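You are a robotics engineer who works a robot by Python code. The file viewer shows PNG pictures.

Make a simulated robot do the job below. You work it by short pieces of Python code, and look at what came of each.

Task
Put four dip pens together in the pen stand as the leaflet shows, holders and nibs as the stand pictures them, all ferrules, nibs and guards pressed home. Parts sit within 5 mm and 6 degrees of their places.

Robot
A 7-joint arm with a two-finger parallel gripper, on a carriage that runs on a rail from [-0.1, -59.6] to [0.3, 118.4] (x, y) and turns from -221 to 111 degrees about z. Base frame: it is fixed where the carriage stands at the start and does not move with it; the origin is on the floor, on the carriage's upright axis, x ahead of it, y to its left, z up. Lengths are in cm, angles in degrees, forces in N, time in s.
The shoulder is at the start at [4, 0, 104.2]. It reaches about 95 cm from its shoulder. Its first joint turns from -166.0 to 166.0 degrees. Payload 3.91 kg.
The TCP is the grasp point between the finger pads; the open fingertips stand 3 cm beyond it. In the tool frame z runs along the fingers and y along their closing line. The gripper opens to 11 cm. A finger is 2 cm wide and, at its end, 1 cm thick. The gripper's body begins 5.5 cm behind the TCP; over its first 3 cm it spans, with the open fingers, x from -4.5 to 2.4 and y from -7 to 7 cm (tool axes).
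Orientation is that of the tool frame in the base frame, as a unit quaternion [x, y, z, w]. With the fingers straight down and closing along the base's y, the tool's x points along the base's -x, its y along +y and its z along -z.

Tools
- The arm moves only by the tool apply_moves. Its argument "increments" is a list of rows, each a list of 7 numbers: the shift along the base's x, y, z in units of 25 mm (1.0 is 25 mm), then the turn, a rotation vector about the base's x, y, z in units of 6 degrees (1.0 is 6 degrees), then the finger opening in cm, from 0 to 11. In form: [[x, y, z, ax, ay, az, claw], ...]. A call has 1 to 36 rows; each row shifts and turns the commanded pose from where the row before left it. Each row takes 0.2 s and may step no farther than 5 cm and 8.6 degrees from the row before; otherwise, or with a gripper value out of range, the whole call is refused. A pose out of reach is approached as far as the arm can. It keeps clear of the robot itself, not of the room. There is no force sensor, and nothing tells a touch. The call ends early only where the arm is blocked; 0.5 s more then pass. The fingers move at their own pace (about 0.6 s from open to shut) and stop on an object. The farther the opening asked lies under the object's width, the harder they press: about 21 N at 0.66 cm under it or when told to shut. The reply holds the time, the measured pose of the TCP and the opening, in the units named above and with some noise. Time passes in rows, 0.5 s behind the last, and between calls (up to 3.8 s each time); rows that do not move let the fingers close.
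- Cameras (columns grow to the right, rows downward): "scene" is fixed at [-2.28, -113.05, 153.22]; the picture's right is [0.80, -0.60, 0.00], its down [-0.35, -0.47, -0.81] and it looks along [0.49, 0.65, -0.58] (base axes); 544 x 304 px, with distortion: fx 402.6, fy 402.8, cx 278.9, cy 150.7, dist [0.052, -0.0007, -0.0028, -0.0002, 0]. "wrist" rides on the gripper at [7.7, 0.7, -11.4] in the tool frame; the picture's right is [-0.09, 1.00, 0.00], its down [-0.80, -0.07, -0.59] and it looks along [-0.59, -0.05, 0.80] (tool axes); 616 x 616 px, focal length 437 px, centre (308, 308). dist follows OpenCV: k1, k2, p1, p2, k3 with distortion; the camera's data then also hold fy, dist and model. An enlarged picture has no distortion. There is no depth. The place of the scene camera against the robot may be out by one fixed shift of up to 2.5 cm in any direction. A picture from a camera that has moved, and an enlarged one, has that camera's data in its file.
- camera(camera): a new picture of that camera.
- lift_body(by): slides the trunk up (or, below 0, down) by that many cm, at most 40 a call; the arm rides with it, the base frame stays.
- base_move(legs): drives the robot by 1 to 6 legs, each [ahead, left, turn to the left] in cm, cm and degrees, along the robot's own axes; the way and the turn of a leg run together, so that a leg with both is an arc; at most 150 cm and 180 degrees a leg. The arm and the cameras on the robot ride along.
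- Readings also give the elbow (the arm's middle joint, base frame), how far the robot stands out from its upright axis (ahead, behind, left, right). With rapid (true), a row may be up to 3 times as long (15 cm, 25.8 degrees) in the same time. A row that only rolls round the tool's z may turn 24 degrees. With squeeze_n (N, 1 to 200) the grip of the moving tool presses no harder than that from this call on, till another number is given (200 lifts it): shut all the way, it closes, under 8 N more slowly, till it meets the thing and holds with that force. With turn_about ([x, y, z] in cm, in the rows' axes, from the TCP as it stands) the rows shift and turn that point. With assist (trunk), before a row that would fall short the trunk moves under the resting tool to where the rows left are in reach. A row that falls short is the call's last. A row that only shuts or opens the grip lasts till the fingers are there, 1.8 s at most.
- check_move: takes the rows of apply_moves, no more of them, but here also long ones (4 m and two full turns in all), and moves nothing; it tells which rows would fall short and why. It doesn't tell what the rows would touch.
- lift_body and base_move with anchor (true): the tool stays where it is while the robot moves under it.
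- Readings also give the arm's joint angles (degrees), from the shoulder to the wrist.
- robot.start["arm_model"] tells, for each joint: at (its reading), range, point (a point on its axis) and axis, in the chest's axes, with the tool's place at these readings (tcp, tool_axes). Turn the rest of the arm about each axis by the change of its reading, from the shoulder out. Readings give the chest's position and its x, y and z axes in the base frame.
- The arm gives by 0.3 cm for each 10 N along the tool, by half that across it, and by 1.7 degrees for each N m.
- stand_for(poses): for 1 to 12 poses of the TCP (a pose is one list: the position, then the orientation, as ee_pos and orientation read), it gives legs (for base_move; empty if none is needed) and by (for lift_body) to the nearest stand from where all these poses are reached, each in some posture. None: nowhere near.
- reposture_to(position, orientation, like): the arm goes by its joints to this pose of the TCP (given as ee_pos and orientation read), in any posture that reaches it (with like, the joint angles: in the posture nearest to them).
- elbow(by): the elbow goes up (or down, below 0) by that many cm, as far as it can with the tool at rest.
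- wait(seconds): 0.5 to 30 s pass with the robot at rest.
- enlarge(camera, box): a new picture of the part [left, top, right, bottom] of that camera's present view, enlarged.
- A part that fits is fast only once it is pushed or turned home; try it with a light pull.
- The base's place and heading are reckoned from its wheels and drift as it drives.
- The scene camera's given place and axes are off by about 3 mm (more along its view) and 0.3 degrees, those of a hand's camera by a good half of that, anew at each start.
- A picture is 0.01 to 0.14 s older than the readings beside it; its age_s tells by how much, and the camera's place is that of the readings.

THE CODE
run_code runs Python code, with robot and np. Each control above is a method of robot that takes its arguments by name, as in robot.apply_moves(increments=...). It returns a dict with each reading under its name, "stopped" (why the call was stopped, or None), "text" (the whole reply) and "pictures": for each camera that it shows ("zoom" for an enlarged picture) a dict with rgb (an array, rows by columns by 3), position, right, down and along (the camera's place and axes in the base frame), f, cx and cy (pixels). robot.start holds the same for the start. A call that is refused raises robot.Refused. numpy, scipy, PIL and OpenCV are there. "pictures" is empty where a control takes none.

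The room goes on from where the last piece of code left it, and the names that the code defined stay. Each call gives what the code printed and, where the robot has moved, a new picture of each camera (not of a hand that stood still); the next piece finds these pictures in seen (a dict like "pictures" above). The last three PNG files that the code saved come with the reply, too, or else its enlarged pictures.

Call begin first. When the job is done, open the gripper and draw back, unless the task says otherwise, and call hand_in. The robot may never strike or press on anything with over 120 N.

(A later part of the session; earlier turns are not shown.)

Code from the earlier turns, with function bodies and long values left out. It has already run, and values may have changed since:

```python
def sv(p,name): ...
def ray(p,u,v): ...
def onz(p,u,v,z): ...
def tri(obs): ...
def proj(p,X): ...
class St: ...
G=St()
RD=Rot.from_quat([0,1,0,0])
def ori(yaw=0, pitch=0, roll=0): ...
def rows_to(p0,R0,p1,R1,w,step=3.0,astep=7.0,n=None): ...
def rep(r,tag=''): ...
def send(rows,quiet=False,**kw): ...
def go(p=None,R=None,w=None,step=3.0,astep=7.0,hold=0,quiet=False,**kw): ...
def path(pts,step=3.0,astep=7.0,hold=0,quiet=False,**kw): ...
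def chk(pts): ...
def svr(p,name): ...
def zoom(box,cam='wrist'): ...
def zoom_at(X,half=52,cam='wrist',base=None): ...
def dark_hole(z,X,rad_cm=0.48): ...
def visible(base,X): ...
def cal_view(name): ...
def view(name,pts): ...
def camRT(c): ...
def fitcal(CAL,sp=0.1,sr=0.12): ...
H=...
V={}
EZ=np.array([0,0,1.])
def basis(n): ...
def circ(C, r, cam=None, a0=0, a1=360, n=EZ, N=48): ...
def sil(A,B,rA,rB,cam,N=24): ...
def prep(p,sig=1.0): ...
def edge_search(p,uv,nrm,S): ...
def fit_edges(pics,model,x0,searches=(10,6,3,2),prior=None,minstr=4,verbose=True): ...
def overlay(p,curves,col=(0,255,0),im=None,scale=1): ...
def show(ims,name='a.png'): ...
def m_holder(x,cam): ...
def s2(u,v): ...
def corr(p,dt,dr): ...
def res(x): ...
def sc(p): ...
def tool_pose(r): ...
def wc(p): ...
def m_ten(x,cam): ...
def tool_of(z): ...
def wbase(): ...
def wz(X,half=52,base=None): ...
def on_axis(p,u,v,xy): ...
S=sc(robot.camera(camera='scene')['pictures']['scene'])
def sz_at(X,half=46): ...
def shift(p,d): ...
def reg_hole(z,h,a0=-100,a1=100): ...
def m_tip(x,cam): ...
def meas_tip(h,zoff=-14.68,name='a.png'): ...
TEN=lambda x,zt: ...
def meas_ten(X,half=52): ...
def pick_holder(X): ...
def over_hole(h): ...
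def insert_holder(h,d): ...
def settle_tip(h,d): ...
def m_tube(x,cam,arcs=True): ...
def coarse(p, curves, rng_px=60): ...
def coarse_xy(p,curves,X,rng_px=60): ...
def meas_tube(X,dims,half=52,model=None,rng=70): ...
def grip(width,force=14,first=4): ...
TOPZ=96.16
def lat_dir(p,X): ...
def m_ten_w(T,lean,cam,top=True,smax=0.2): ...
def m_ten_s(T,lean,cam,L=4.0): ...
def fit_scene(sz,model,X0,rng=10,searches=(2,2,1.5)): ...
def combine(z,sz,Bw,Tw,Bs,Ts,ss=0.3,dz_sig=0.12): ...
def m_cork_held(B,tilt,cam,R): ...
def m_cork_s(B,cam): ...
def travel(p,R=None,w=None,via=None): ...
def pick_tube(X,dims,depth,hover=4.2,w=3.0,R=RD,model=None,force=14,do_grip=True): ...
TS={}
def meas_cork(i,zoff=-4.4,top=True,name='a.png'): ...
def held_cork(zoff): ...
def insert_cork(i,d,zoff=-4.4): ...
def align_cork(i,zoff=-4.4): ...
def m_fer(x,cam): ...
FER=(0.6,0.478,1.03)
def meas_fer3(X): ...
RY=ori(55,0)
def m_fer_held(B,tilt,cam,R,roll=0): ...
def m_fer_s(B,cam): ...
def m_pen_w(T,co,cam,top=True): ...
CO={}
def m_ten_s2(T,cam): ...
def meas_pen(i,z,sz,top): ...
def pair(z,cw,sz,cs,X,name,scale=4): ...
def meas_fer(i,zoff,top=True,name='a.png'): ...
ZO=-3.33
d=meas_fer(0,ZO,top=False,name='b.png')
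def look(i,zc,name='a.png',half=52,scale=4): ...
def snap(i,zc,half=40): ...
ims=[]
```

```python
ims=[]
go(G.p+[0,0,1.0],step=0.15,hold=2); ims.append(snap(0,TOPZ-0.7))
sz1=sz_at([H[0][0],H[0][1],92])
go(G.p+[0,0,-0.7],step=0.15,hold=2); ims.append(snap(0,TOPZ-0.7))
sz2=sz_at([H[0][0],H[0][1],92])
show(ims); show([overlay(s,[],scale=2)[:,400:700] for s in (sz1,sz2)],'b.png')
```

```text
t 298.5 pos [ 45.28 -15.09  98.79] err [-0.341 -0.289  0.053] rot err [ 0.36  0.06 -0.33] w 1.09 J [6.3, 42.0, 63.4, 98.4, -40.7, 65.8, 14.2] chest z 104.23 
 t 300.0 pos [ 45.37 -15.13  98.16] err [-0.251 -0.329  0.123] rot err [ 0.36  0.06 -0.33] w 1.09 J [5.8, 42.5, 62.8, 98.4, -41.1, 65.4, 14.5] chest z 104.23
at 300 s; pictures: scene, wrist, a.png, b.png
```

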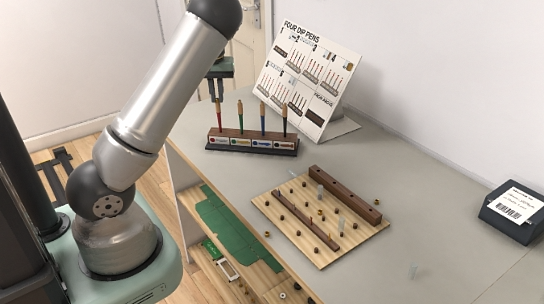

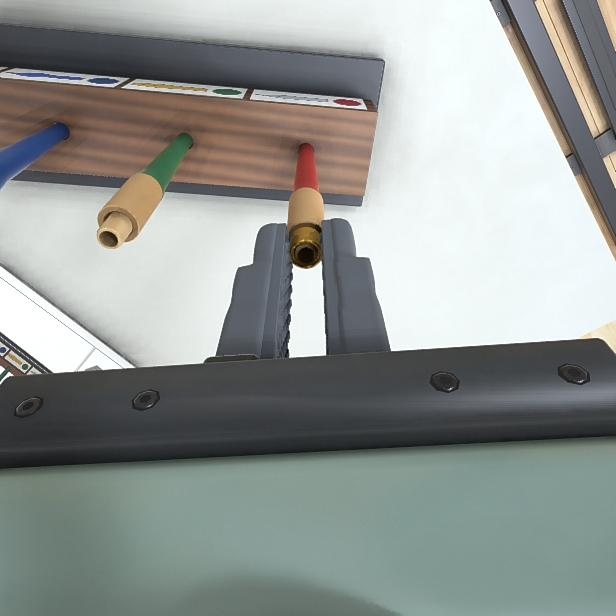

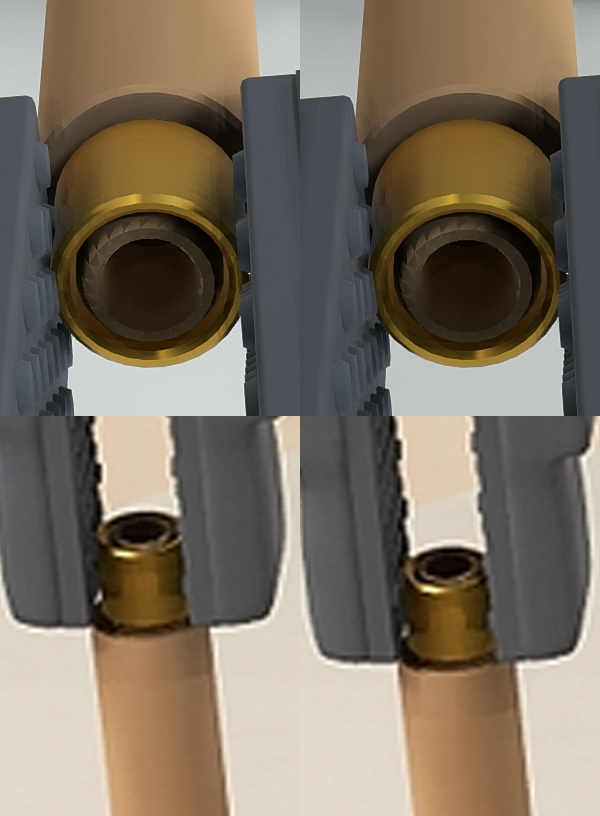

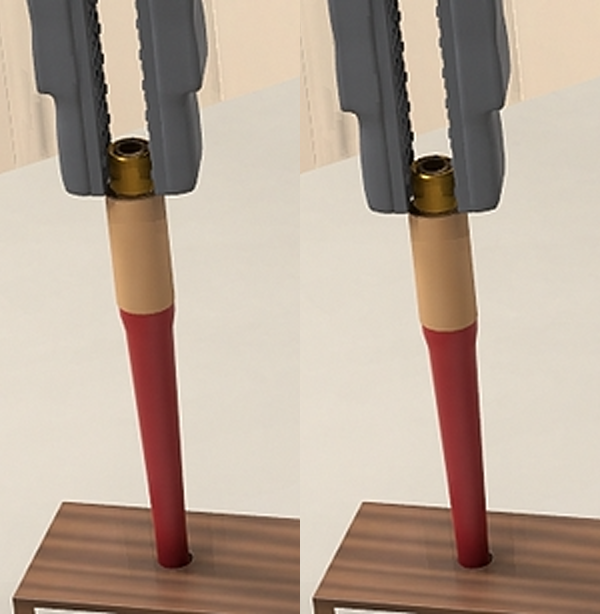

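```python
go(w=2.6,hold=4,quiet=True)
go(G.p+[0,0,4],step=1.5,hold=3,quiet=True)
look(0,TOPZ-0.7)
XF=onz(S,267,233,80.85); sz=sz_at(XF); XFs=fit_scene(sz,lambda X,c:m_fer(np.r_[X,FER],c),XF,rng=16)
o,dd=ray(sz,*proj(sz,XFs)); XF=o+dd*(80.83-o[2])/dd[2]; print(XF)
show(overlay(sz,m_fer(np.r_[XF,FER],sz),scale=2),'b.png')
chk([([XF[0],XF[1],106],RD),([XF[0],XF[1],83],RD)])
```

```text
[ 34.002 -56.013  80.83 ]
every row is in reach
at 303 s; pictures: scene, wrist, a.png, b.png
```

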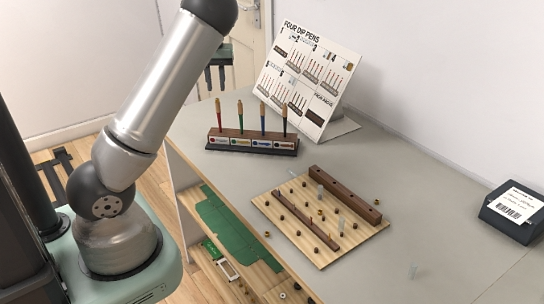

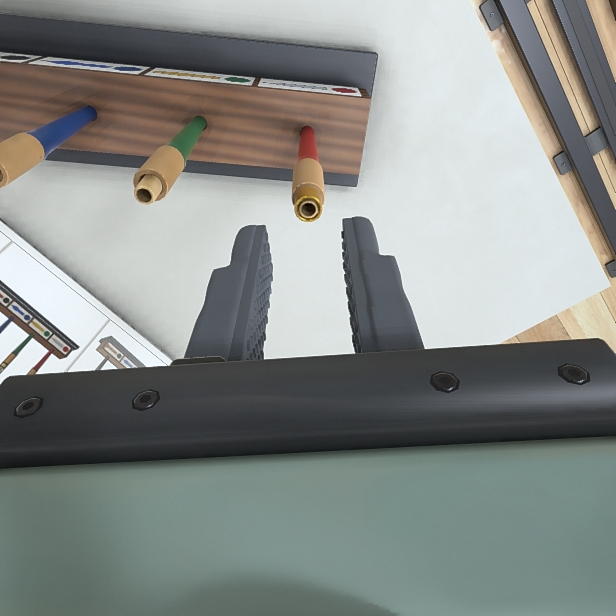

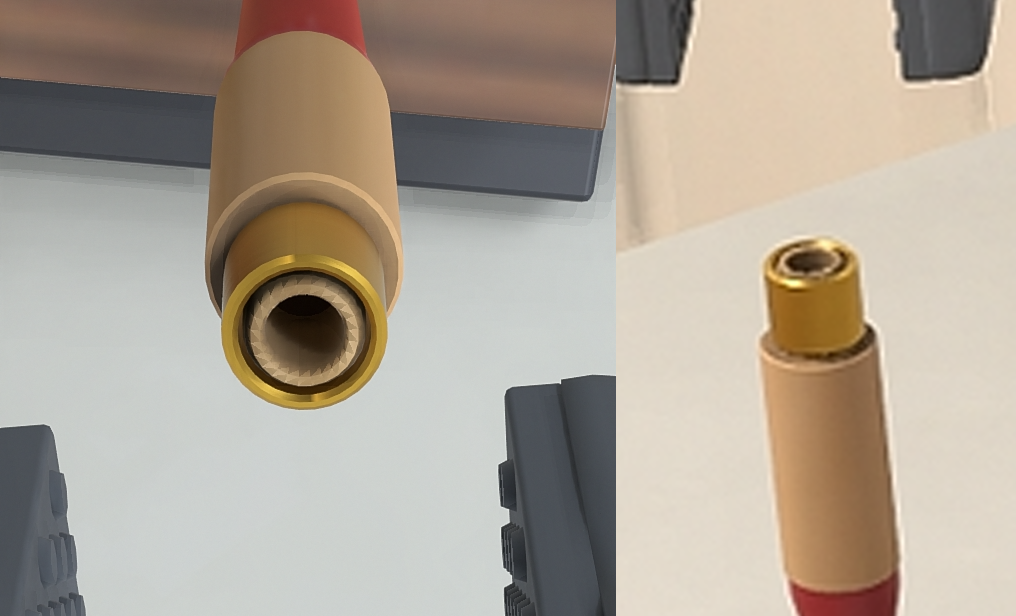

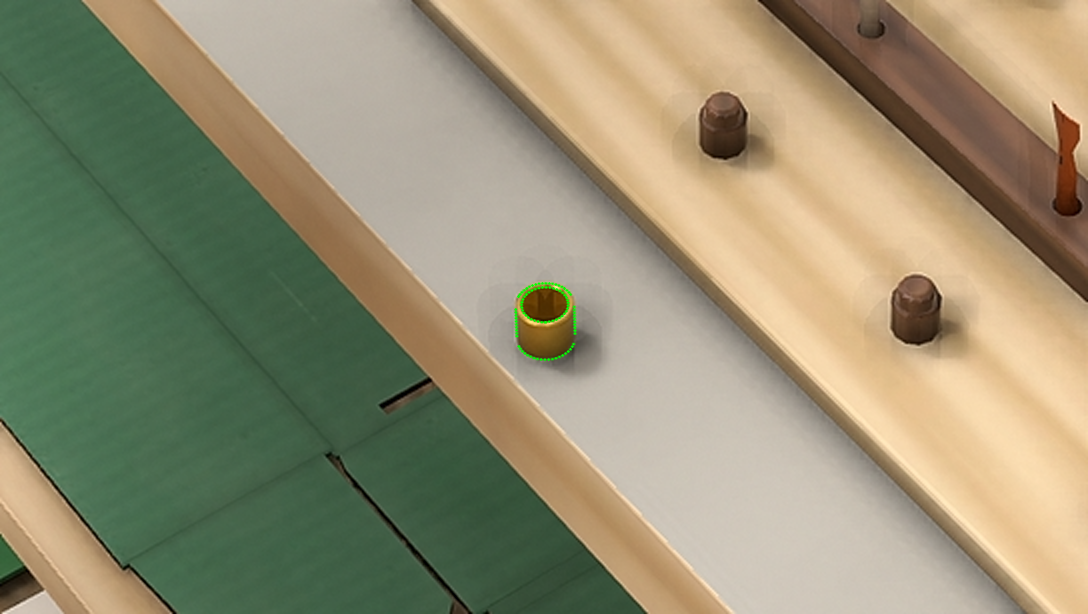

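```python
def bias(): return G.p-np.array(G.last['ee_pos'])
BI=np.array([0.25,0.3,0.0])
def pick_fer(X,R=RD,w=2.4):
    X=np.array(X,float)
    travel([X[0]+BI[0],X[1]+BI[1],X[2]+5.6],R,w)
    Xm,tp,im1=meas_tube(X,FER,model=m_fer); d=Xm-tp; print('offset',d)
    show(im1,'c.png'); assert np.linalg.norm(d[:2])<0.7
    go(G.p+[d[0]*0.8,d[1]*0.8,-0.8],hold=1,quiet=True)
    go([G.p[0],G.p[1],X[2]+2.55],step=0.8,hold=3)
    Xm,tp,im2=meas_fer3(np.r_[Xm[:2],X[2]]); d=Xm-tp; print('offset',d)
    show([im1,im2],'c.png'); assert np.linalg.norm(d[:2])<0.4 and -2.85<d[2]<-2.2
    go(G.p+[0.6*d[0],0.6*d[1],np.clip(d[2]+2.28,-0.4,0)],hold=2,quiet=True)
    Xm,tp,im2=meas_fer3(np.r_[Xm[:2],X[2]]); d=Xm-tp; print('offset',d)
    show([im1,im2],'c.png'); assert np.linalg.norm(d[:2])<0.3 and -2.45<d[2]<-2.1
    grip(1.2,force=16); assert 0.95<G.last['gripper_width']<1.3
    go(G.p+[0,0,2],step=0.7,quiet=True)
    return d[2]-FER[2]
LASTD=np.zeros(2)
def nudge(d,dz=0.03):
    n=np.linalg.norm(d[:2]); k=max(0.35*n,n-0.06)/n
    go(G.p-[k*d[0],k*d[1],dz],hold=2,quiet=True)
def align(i,zo,meas,R,gap=0.6,hi=2.8,tol=0.045):
    travel([H[i][0]+BI[0],H[i][1]+BI[1],TOPZ-zo+hi],R)
    d=meas(i,zo); assert np.linalg.norm(d[:2])<0.7
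    go(G.p-[d[0]*0.9,d[1]*0.9,d[2]-gap],step=1,hold=3,quiet=True)
    d=meas(i,zo,top=False,name='b.png')
    for k in range(4):
        if np.linalg.norm(d[:2])<tol: break
        assert np.linalg.norm(d[:2])<0.4
        nudge(d); d=meas(i,zo,top=False,name='b.png')
    return d
ZO=pick_fer(XF); print(ZO)
d=align(1,ZO,meas_fer,RY)
```

```text
t 307.6 pos [ 34.03 -56.21  86.4 ] err [-0.222 -0.497 -0.03 ] rot err [0.   0.23 0.23] w 2.42 J [70.6, 31.4, 59.5, 141.2, -53.6, 34.0, 33.0] chest z 104.25 
fit [ 34.097 -55.99 ] med|r| 0.56 n 98/100
offset [ 0.132  0.165 -5.702]
 t 309.4 pos [ 34.14 -55.85  83.61] err [-0.217 -0.27   0.23 ] rot err [0.   0.23 0.23] w 2.42 J [63.5, 34.3, 51.7, 141.3, -60.9, 30.5, 39.8] chest z 104.25 
fit [ 34.047 -56.199  81.016] med|r| 0.38 n 97/100
offset [-0.062 -0.147 -2.717]
fit [ 34.057 -56.06   80.914] med|r| 0.39 n 97/100
offset [-0.112 -0.07  -2.219]
 t 313.2 pos [ 34.14 -56.11  83.13] err [-0.18  -0.442  0.15 ] rot err [0.   0.23 0.23] w 1.12 J [62.5, 34.9, 50.4, 141.2, -62.2, 29.9, 40.8] chest z 104.25 
-3.2487465976696788
 t 319.1 pos [ 50.31 -19.81 102.25] err [-0.066 -0.264  0.041] rot err [0.1  0.05 0.03] w 1.12 J [12.4, 42.0, 64.8, 92.6, -39.6, 71.4, 5.0] chest z 104.3 
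held in tool [0.065 0.012 3.249] tilt 0.6 cork [ 0.041 -0.004 -0.06 ]
wrist d [0.099 0.135 2.898] | scene lat -0.011 dz 2.868 | joint d [0.089 0.135 2.906] T [ 50.158 -19.856  96.151] chi 1.4
held in tool [0.08  0.013 3.222] tilt 0.5 cork [ 0.041 -0.004 -0.06 ]
wrist d [-0.17  -0.006  0.614] | scene lat -0.163 dz 0.582 | joint d [-0.18  -0.01   0.629] T [ 50.14  -19.892  96.166] chi 0.7
held in tool [0.076 0.013 3.229] tilt 0.5 cork [ 0.041 -0.004 -0.06 ]
wrist d [-0.028  0.007  0.642] | scene lat -0.046 dz 0.618 | joint d [-0.03   0.013  0.634] T [ 50.135 -19.901  96.171] chi 1.0
at 321 s; pictures: scene, wrist, c.png, a.png, b.png
```

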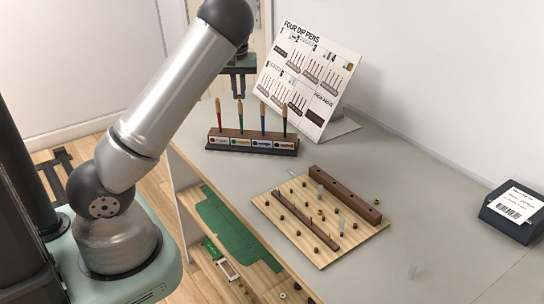

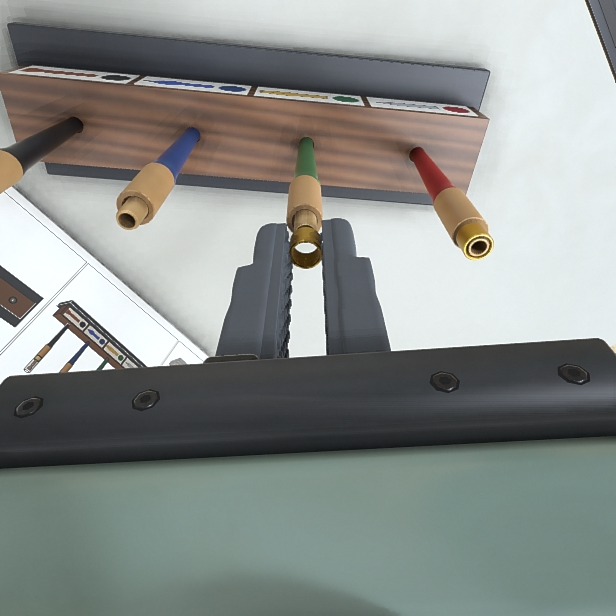

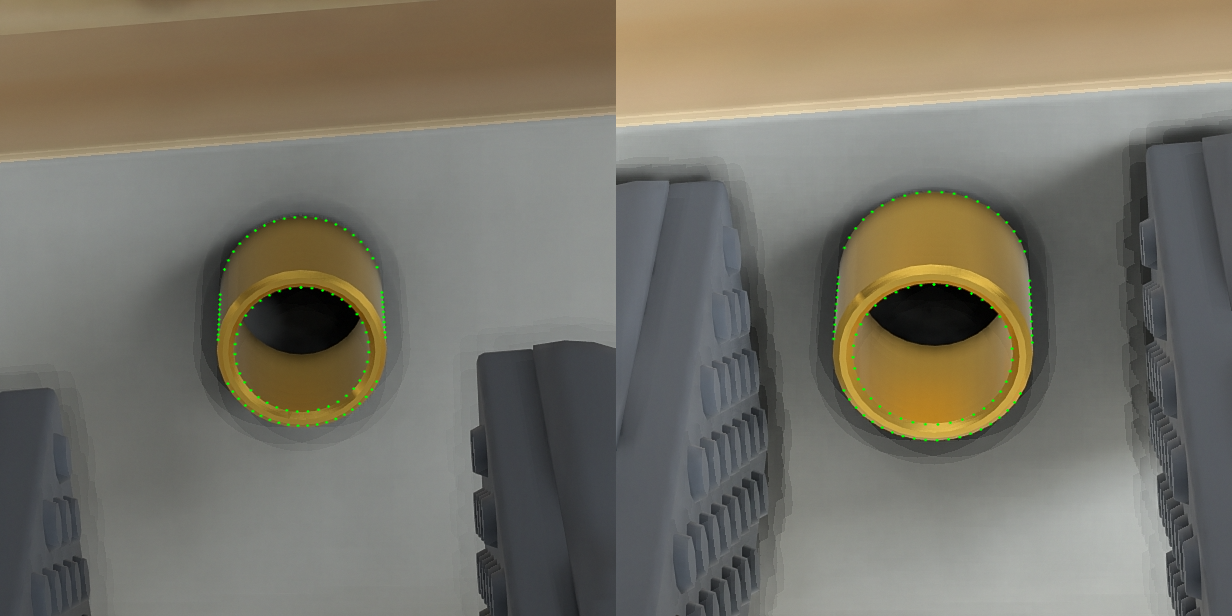

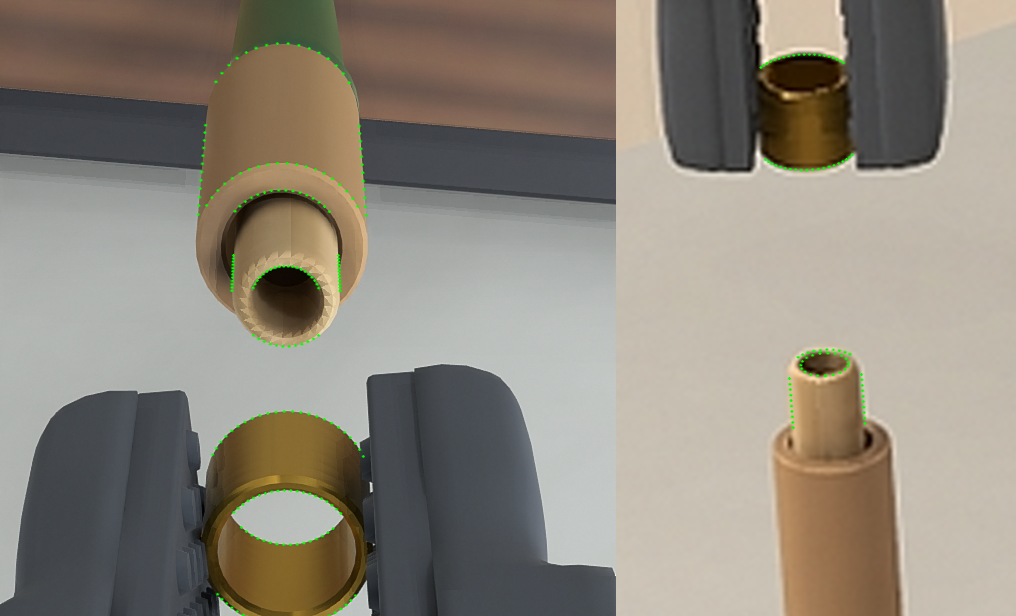

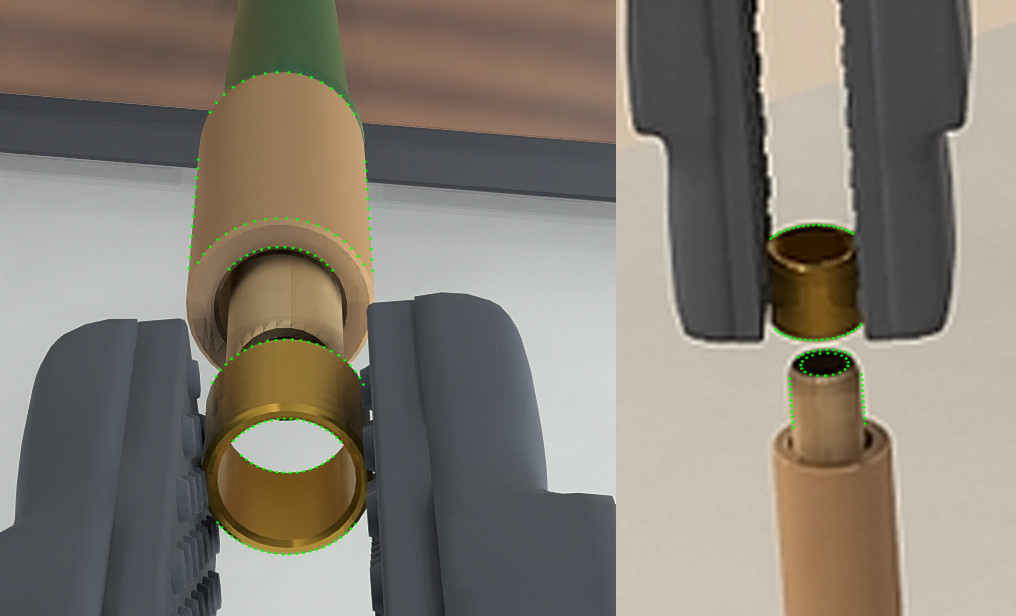

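```python
def press_fer(i,d):
    go(hold=1,squeeze_n=21,quiet=True)
    z0=G.last['ee_pos'][2]-G.p[2]
    go(G.p+[0,0,-d[2]-0.6],step=0.15,hold=2); ims=[snap(i,TOPZ-0.7)]
    if G.last['ee_pos'][2]-G.p[2]-z0>0.3:
        show(ims); raise Exception('held up')
    go(G.p+[0,0,-0.9],step=0.1,hold=2); ims.append(snap(i,TOPZ-0.7))
    go(G.p+[0,0,1.0],step=0.15,hold=2); ims.append(snap(i,TOPZ-0.7))
    go(G.p+[0,0,-0.65],step=0.15,hold=2); ims.append(snap(i,TOPZ-0.7))
    show(ims)
press_fer(1,d)
```

```text
t 323.9 pos [ 50.21 -19.96  98.73] err [-0.206 -0.299  0.091] rot err [0.05 0.15 0.03] w 1.12 J [12.0, 44.3, 63.2, 95.1, -42.3, 67.7, 6.8] chest z 104.28 
 t 326.2 pos [ 50.3  -19.87  98.12] err [-0.116 -0.209  0.381] rot err [ 0.15 -0.05  0.03] w 1.12 J [11.8, 44.6, 62.7, 95.5, -42.6, 67.0, 7.0] chest z 104.28 
 t 328.1 pos [ 50.21 -19.87  98.68] err [-0.206 -0.209 -0.059] rot err [0.1  0.05 0.03] w 1.12 J [12.0, 44.2, 63.0, 95.1, -42.0, 67.6, 6.6] chest z 104.28 
 t 329.6 pos [ 50.28 -19.88  98.25] err [-0.136 -0.219  0.161] rot err [ 0.1   0.05 -0.08] w 1.12 J [11.7, 44.4, 62.6, 95.5, -42.3, 67.0, 6.9] chest z 104.28
at 330 s; pictures: scene, wrist, a.png
```

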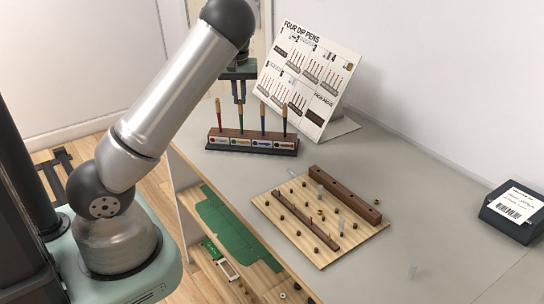

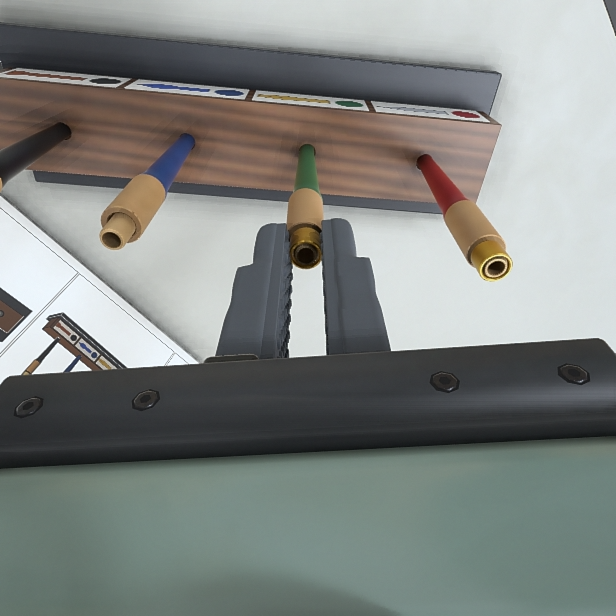

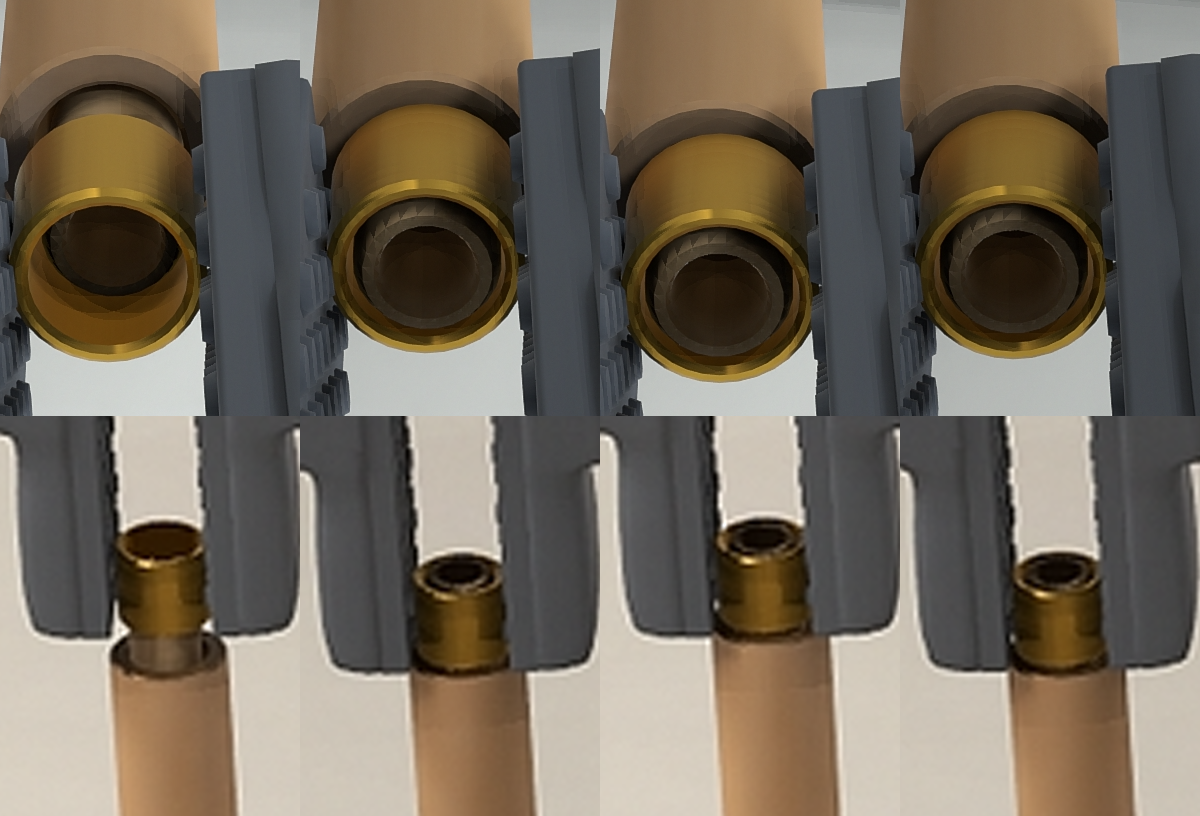

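```python
def release(up=4,w=2.6):
    go(w=w,hold=4,quiet=True); go(G.p+[0,0,up],step=1.5,hold=1,quiet=True)
release()
print('peg',onz(V['E'],236,24,81.7),onz(V['B'],263.5,201,81.7),'guardpeg',onz(V['E'],250,102,81.7))
ZO=pick_fer([63.85,-64.2,80.83]); print(ZO)
d=align(2,ZO,meas_fer,RY)
```

```text
peg [ 47.752 -60.973  81.7  ] [ 48.03  -61.115  81.7  ] guardpeg [ 52.274 -60.986  81.7  ]
 t 337.3 pos [ 64.11 -64.15  86.32] err [ 0.01 -0.25 -0.11] rot err [-0.11  0.11  0.11] w 2.42 J [41.5, 59.3, 45.0, 76.6, -43.9, 61.8, 9.9] chest z 104.42 
fit [ 63.86  -64.229] med|r| 0.33 n 100/100
offset [-0.35  -0.121 -5.423]
 t 339.2 pos [ 63.71 -64.17  83.44] err [-0.11  -0.174  0.06 ] rot err [-0.11  0.11  0.11] w 2.42 J [41.2, 61.0, 43.4, 77.9, -44.9, 58.8, 10.7] chest z 104.42 
fit [ 63.659 -64.181  80.998] med|r| 0.52 n 100/100
offset [ 0.043 -0.104 -2.53 ]
fit [ 63.772 -64.173  81.025] med|r| 0.59 n 99/100
offset [-0.076  0.103 -2.204]
 t 342.8 pos [ 63.9  -64.35  83.23] err [ 0.054 -0.291  0.1  ] rot err [-0.11  0.11  0.11] w 1.11 J [41.1, 61.4, 43.2, 77.4, -44.9, 58.7, 10.4] chest z 104.42 
-3.2341967983508075
 t 348.4 pos [ 54.9  -24.5  102.22] err [-0.284 -0.146  0.026] rot err [0.1  0.05 0.03] w 1.11 J [16.3, 44.7, 63.5, 87.6, -40.9, 73.5, -2.5] chest z 104.46 
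held in tool [0.068 0.012 3.227] tilt 0.5 cork [ 0.016 -0.017 -0.009]
wrist d [0.086 0.157 2.875] | scene lat 0.000 dz 2.851 | joint d [0.1   0.166 2.844] T [ 54.932 -24.708  96.169] chi 0.9
held in tool [0.076 0.012 3.213] tilt 0.4 cork [ 0.016 -0.017 -0.009]
wrist d [-0.048 -0.185  0.679] | scene lat 0.077 dz 0.627 | joint d [-0.032 -0.171  0.639] T [ 54.946 -24.686  96.158] chi 0.4
held in tool [0.081 0.014 3.204] tilt 0.4 cork [ 0.016 -0.017 -0.009]
wrist d [ 0.059 -0.049  0.69 ] | scene lat 0.088 dz 0.641 | joint d [ 0.075 -0.034  0.649] T [ 54.956 -24.67   96.151] chi 0.4
held in tool [0.081 0.014 3.203] tilt 0.4 cork [ 0.016 -0.017 -0.009]
wrist d [-0.028  0.012  0.687] | scene lat -0.021 dz 0.647 | joint d [-0.017  0.022  0.66 ] T [ 54.957 -24.668  96.15 ] chi 0.3
at 351 s; pictures: scene, wrist, c.png, a.png, b.png
```

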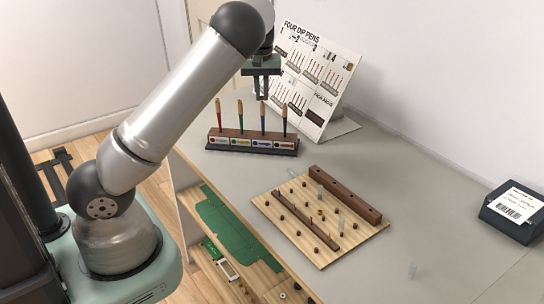

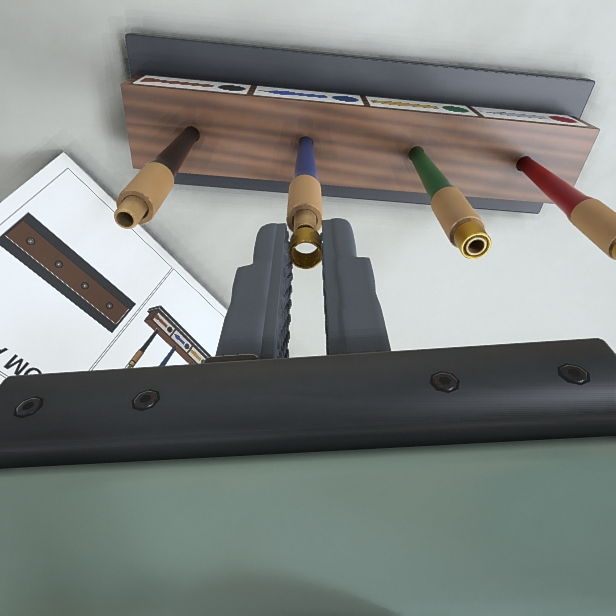

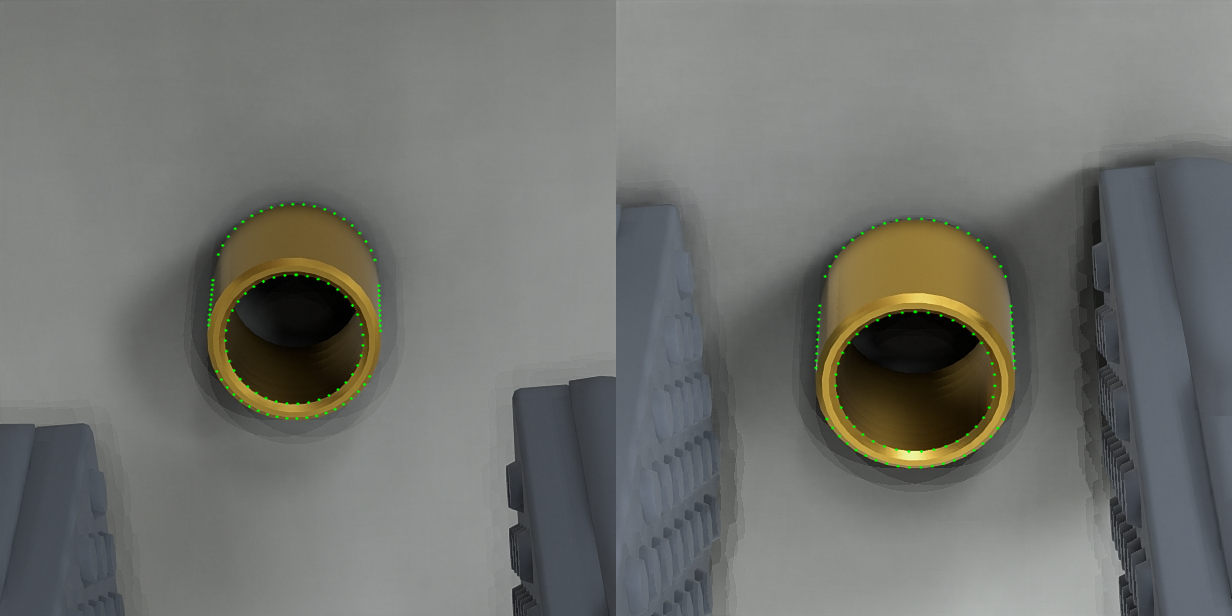

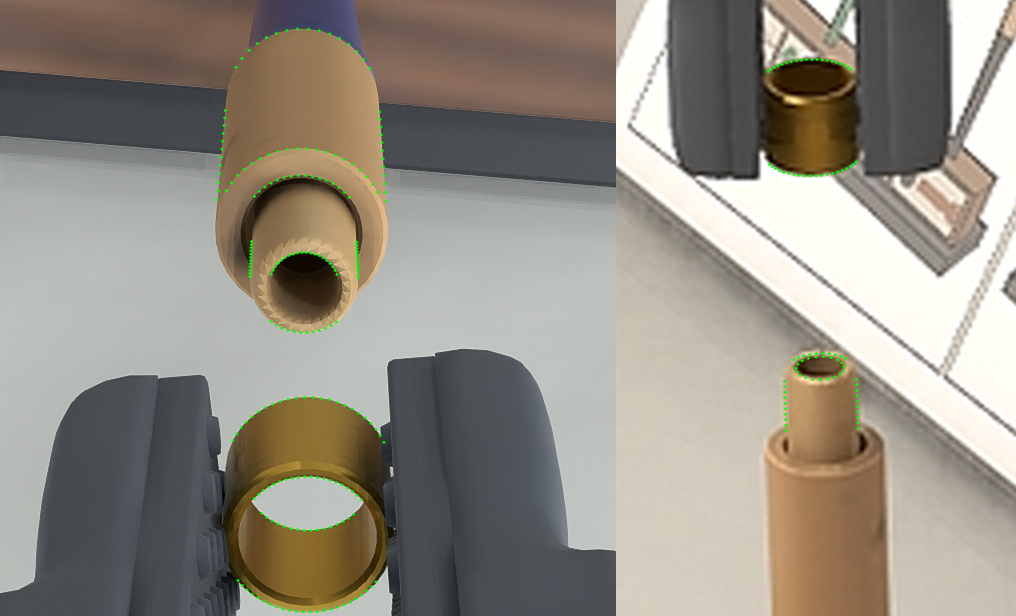

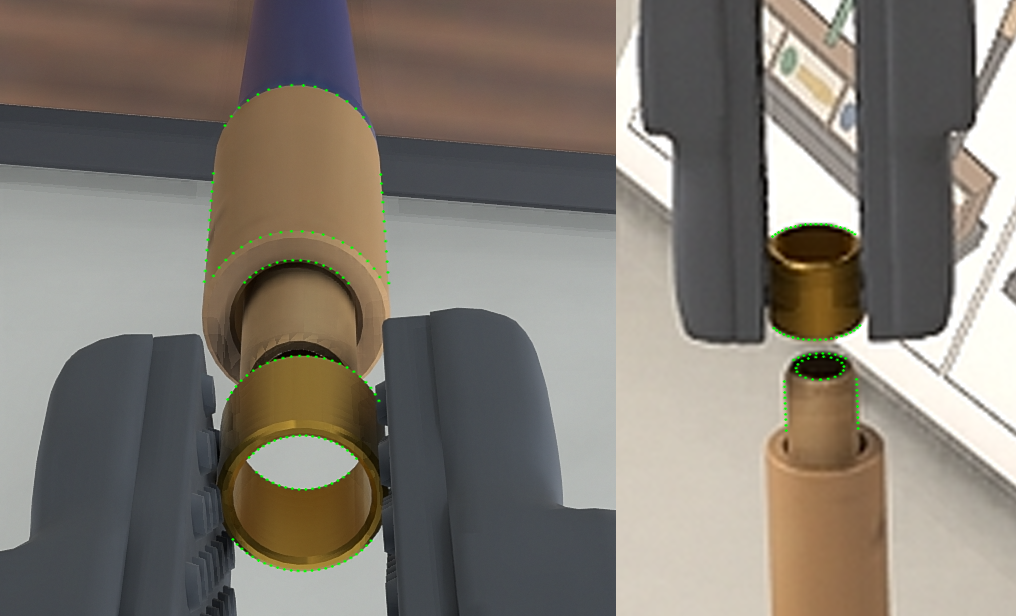

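```python
press_fer(2,d)
```

```text
t 353.9 pos [ 54.97 -24.65  98.75] err [-0.119 -0.27   0.119] rot err [0.1  0.05 0.03] w 1.11 J [16.2, 46.8, 62.4, 90.3, -43.2, 70.0, -0.8] chest z 104.18 
 t 356.2 pos [ 54.98 -24.62  98.17] err [-0.109 -0.24   0.439] rot err [ 0.15 -0.05  0.03] w 1.11 J [16.0, 47.0, 61.9, 90.6, -43.5, 69.3, -0.6] chest z 104.18 
 t 358.1 pos [ 55.   -24.74  98.76] err [-0.089 -0.36   0.029] rot err [0.1  0.05 0.03] w 1.11 J [16.1, 46.6, 62.1, 90.3, -43.0, 69.9, -1.0] chest z 104.18 
 t 359.6 pos [ 54.97 -24.82  98.19] err [-0.119 -0.44   0.109] rot err [0.1  0.05 0.03] w 1.11 J [16.1, 46.8, 61.7, 90.7, -43.3, 69.2, -0.8] chest z 104.18
at 360 s; pictures: scene, wrist, a.png
```

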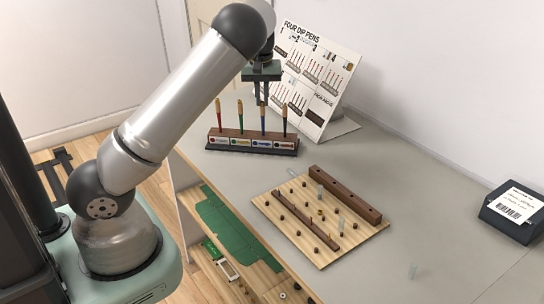

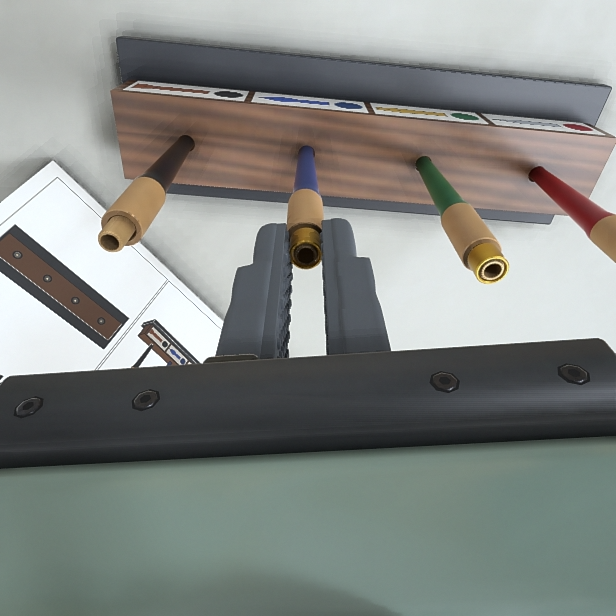

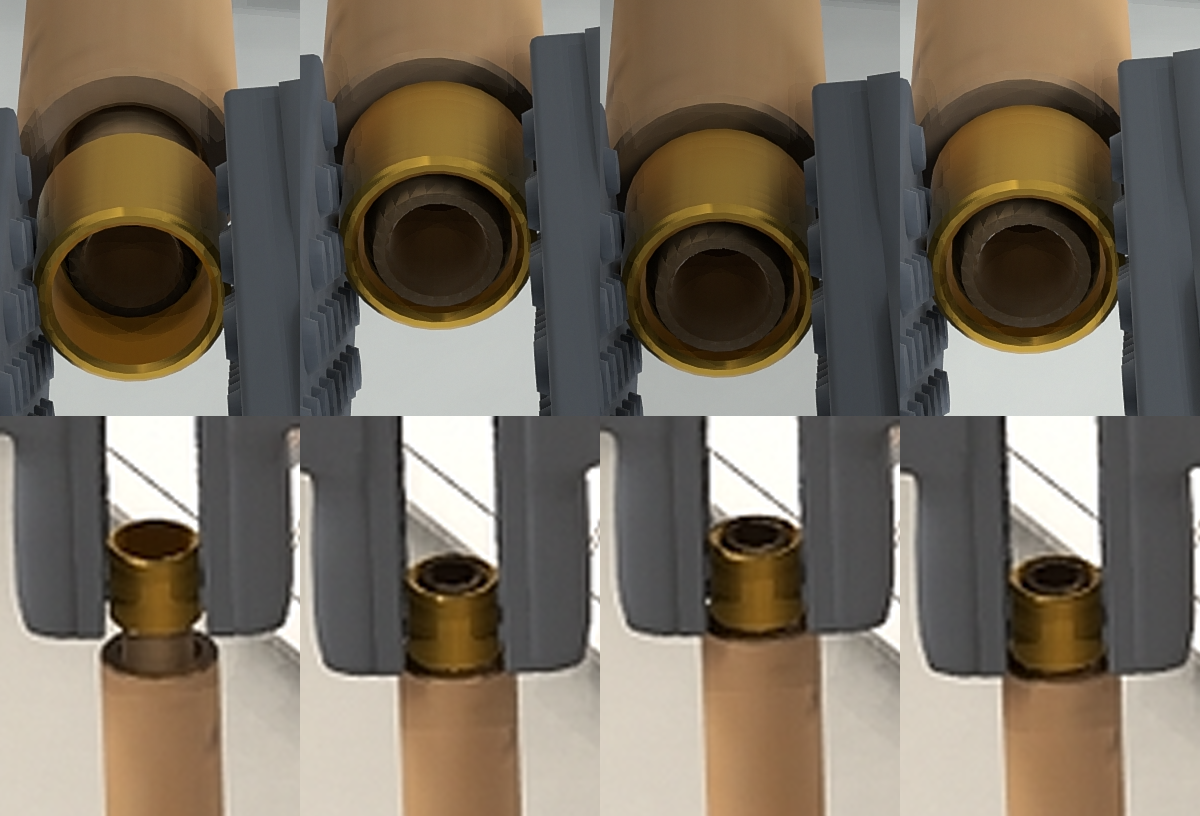

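```python
release()
ZO=pick_fer([48.69,-58.71,81.6],R=ori(70,0)); print(ZO)
d=align(3,ZO,meas_fer,RY)
```

```text
t 366.3 pos [ 48.94 -58.74  86.91] err [ 0.   -0.33 -0.29] rot err [0.   0.   0.05] w 2.44 J [62.0, 51.1, 62.8, 114.0, -58.1, 54.5, -38.4] chest z 104.11 
fit [ 48.725 -58.647] med|r| 0.54 n 100/100
offset [-0.162 -0.004 -5.382]
 t 368.4 pos [ 48.78 -58.66  84.23] err [-0.03  -0.247  0.08 ] rot err [0.   0.   0.05] w 2.44 J [60.5, 53.8, 60.1, 114.4, -61.9, 52.4, -35.9] chest z 104.29 
fit [ 48.626 -58.733  81.666] med|r| 0.33 n 93/100
offset [-0.085 -0.106 -2.462]
fit [ 48.659 -58.739  81.796] med|r| 0.29 n 93/100
offset [-0.046 -0.048 -2.287]
 t 372.2 pos [ 48.81 -58.77  83.96] err [ 0.051 -0.293 -0.008] rot err [0.   0.   0.05] w 1.07 J [60.5, 53.9, 59.9, 114.5, -62.2, 52.1, -35.8] chest z 104.29 
-3.3173461443526397
 t 377.2 pos [ 59.95 -29.4  102.43] err [-0.042 -0.238  0.153] rot err [-0.    0.26 -0.13] w 1.07 J [18.6, 48.2, 62.2, 79.9, -42.4, 77.1, -10.1] chest z 104.31 
held in tool [0.031 0.011 3.282] tilt 0.4 cork [ 0.033  0.101 -0.184]
wrist d [0.232 0.115 2.887] | scene lat 0.133 dz 2.950 | joint d [0.207 0.074 2.993] T [ 59.823 -29.526  96.156] chi 1.0
held in tool [0.041 0.012 3.264] tilt 0.4 cork [ 0.033  0.101 -0.184]
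wrist d [-0.087  0.029  0.502] | scene lat -0.086 dz 0.477 | joint d [-0.076  0.042  0.467] T [ 59.819 -29.519  96.154] chi 0.2
held in tool [0.044 0.012 3.26 ] tilt 0.4 cork [ 0.033  0.101 -0.184]
wrist d [-0.09   0.041  0.518] | scene lat -0.098 dz 0.498 | joint d [-0.081  0.053  0.49 ] T [ 59.819 -29.517  96.153] chi 0.2
held in tool [0.046 0.011 3.257] tilt 0.4 cork [ 0.033  0.101 -0.184]
wrist d [-0.021  0.13   0.476] | scene lat -0.094 dz 0.485 | joint d [-0.025  0.125  0.489] T [ 59.811 -29.531  96.16 ] chi 0.3
held in tool [0.04  0.011 3.267] tilt 0.3 cork [ 0.033  0.101 -0.184]
wrist d [-0.011 -0.022  0.426] | scene lat 0.000 dz 0.392 | joint d [-0.002 -0.009  0.394] T [ 59.784 -29.56   96.174] chi 0.8
at 381 s; pictures: scene, wrist, c.png, a.png, b.png
```

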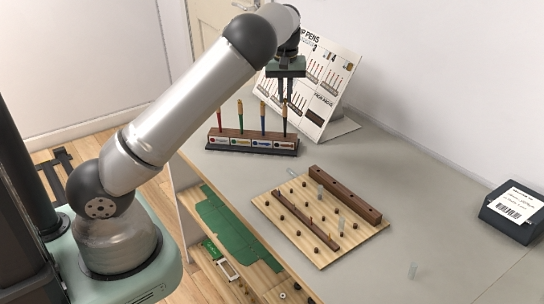

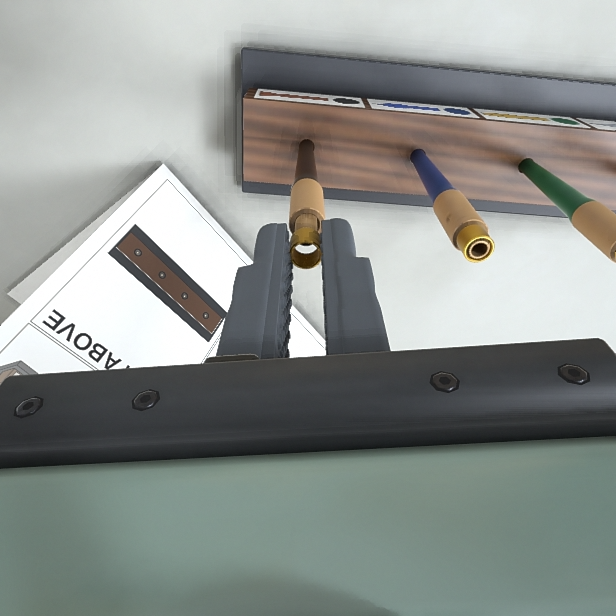

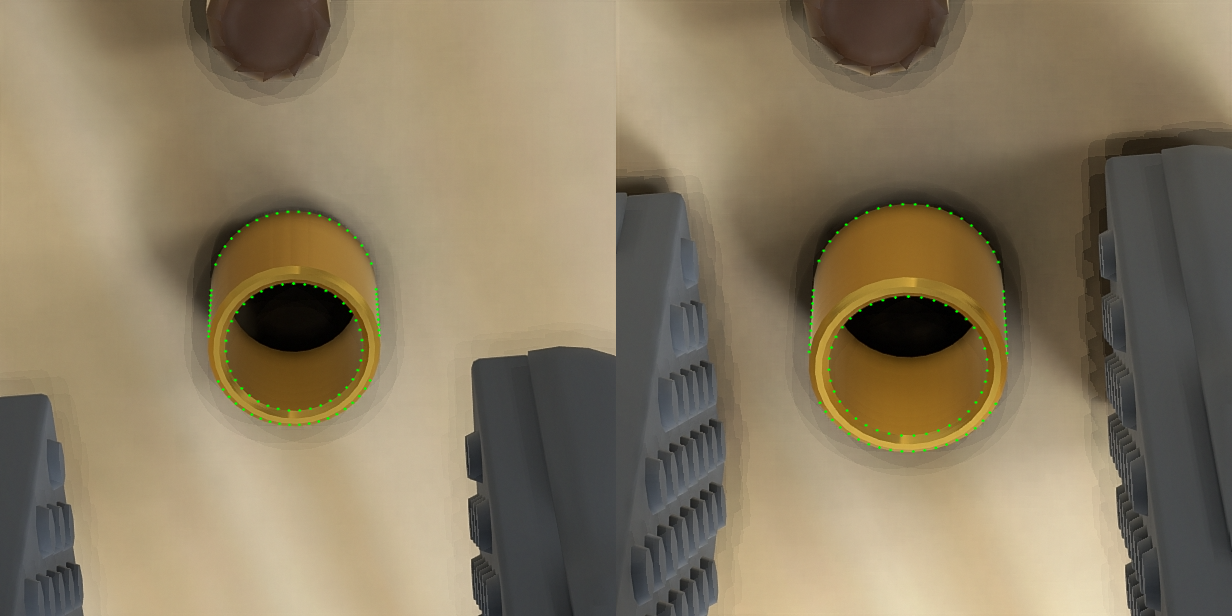

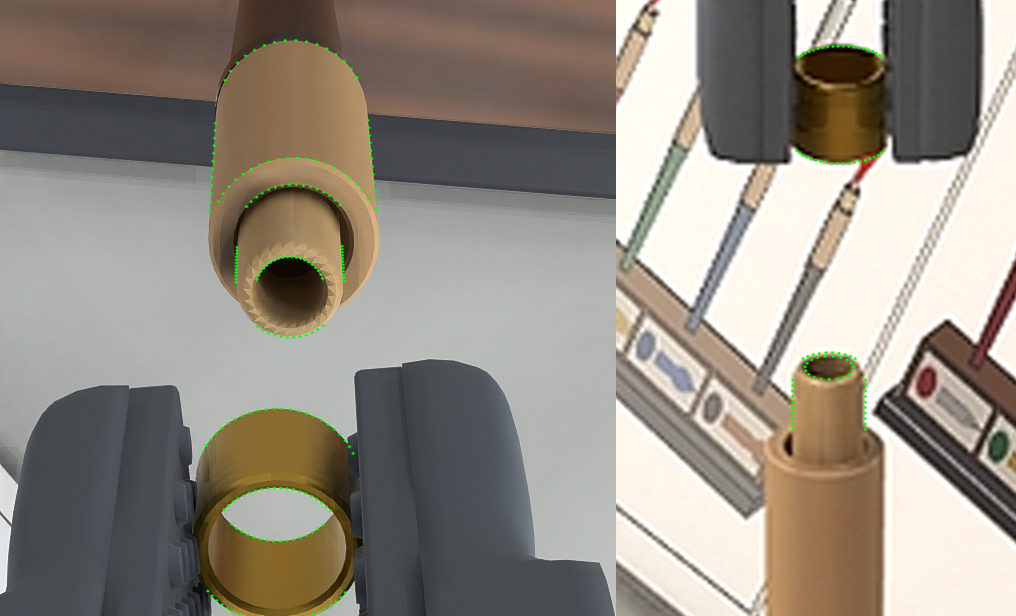

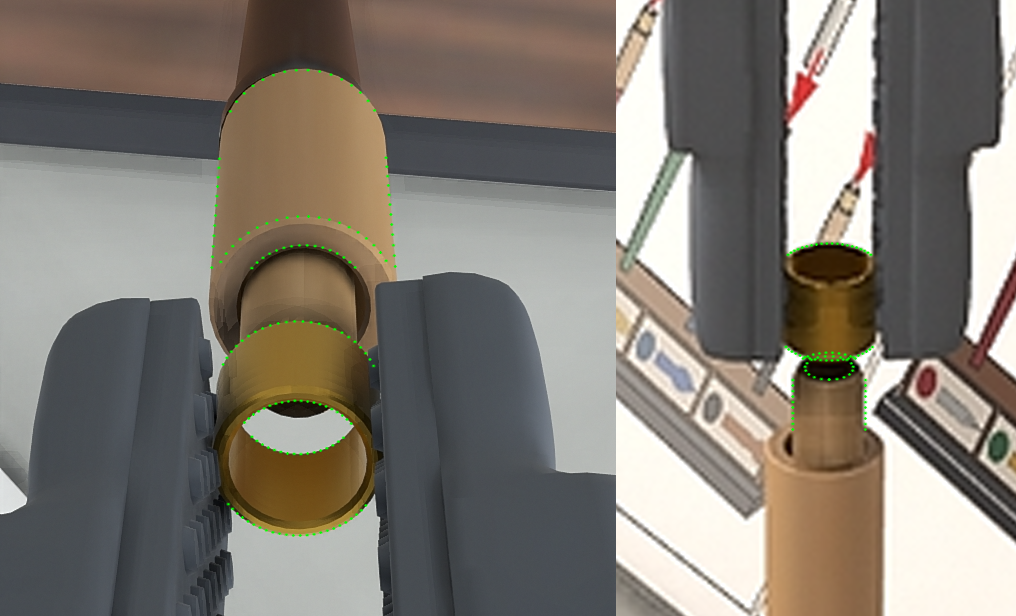

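```python
press_fer(3,d)
```

```text
t 383.0 pos [ 59.96 -29.7   98.95] err [ 0.083 -0.371  0.15 ] rot err [-0.    0.26 -0.13] w 1.08 J [18.9, 50.3, 61.3, 82.9, -44.6, 73.4, -8.5] chest z 104.26 
 t 385.3 pos [ 59.8  -29.61  98.32] err [-0.077 -0.281  0.42 ] rot err [ 0.05  0.15 -0.13] w 1.08 J [18.8, 50.5, 60.9, 83.5, -44.9, 72.6, -8.2] chest z 104.26 
 t 387.2 pos [ 59.82 -29.56  98.91] err [-0.057 -0.231  0.01 ] rot err [-0.    0.26 -0.13] w 1.08 J [18.8, 50.1, 61.0, 82.9, -44.4, 73.3, -8.6] chest z 104.26 
 t 388.7 pos [ 59.81 -29.66  98.2 ] err [-0.067 -0.331 -0.05 ] rot err [-0.    0.26 -0.13] w 1.07 J [18.8, 50.3, 60.7, 83.5, -44.6, 72.5, -8.4] chest z 104.26
at 389 s; pictures: scene, wrist, a.png
```

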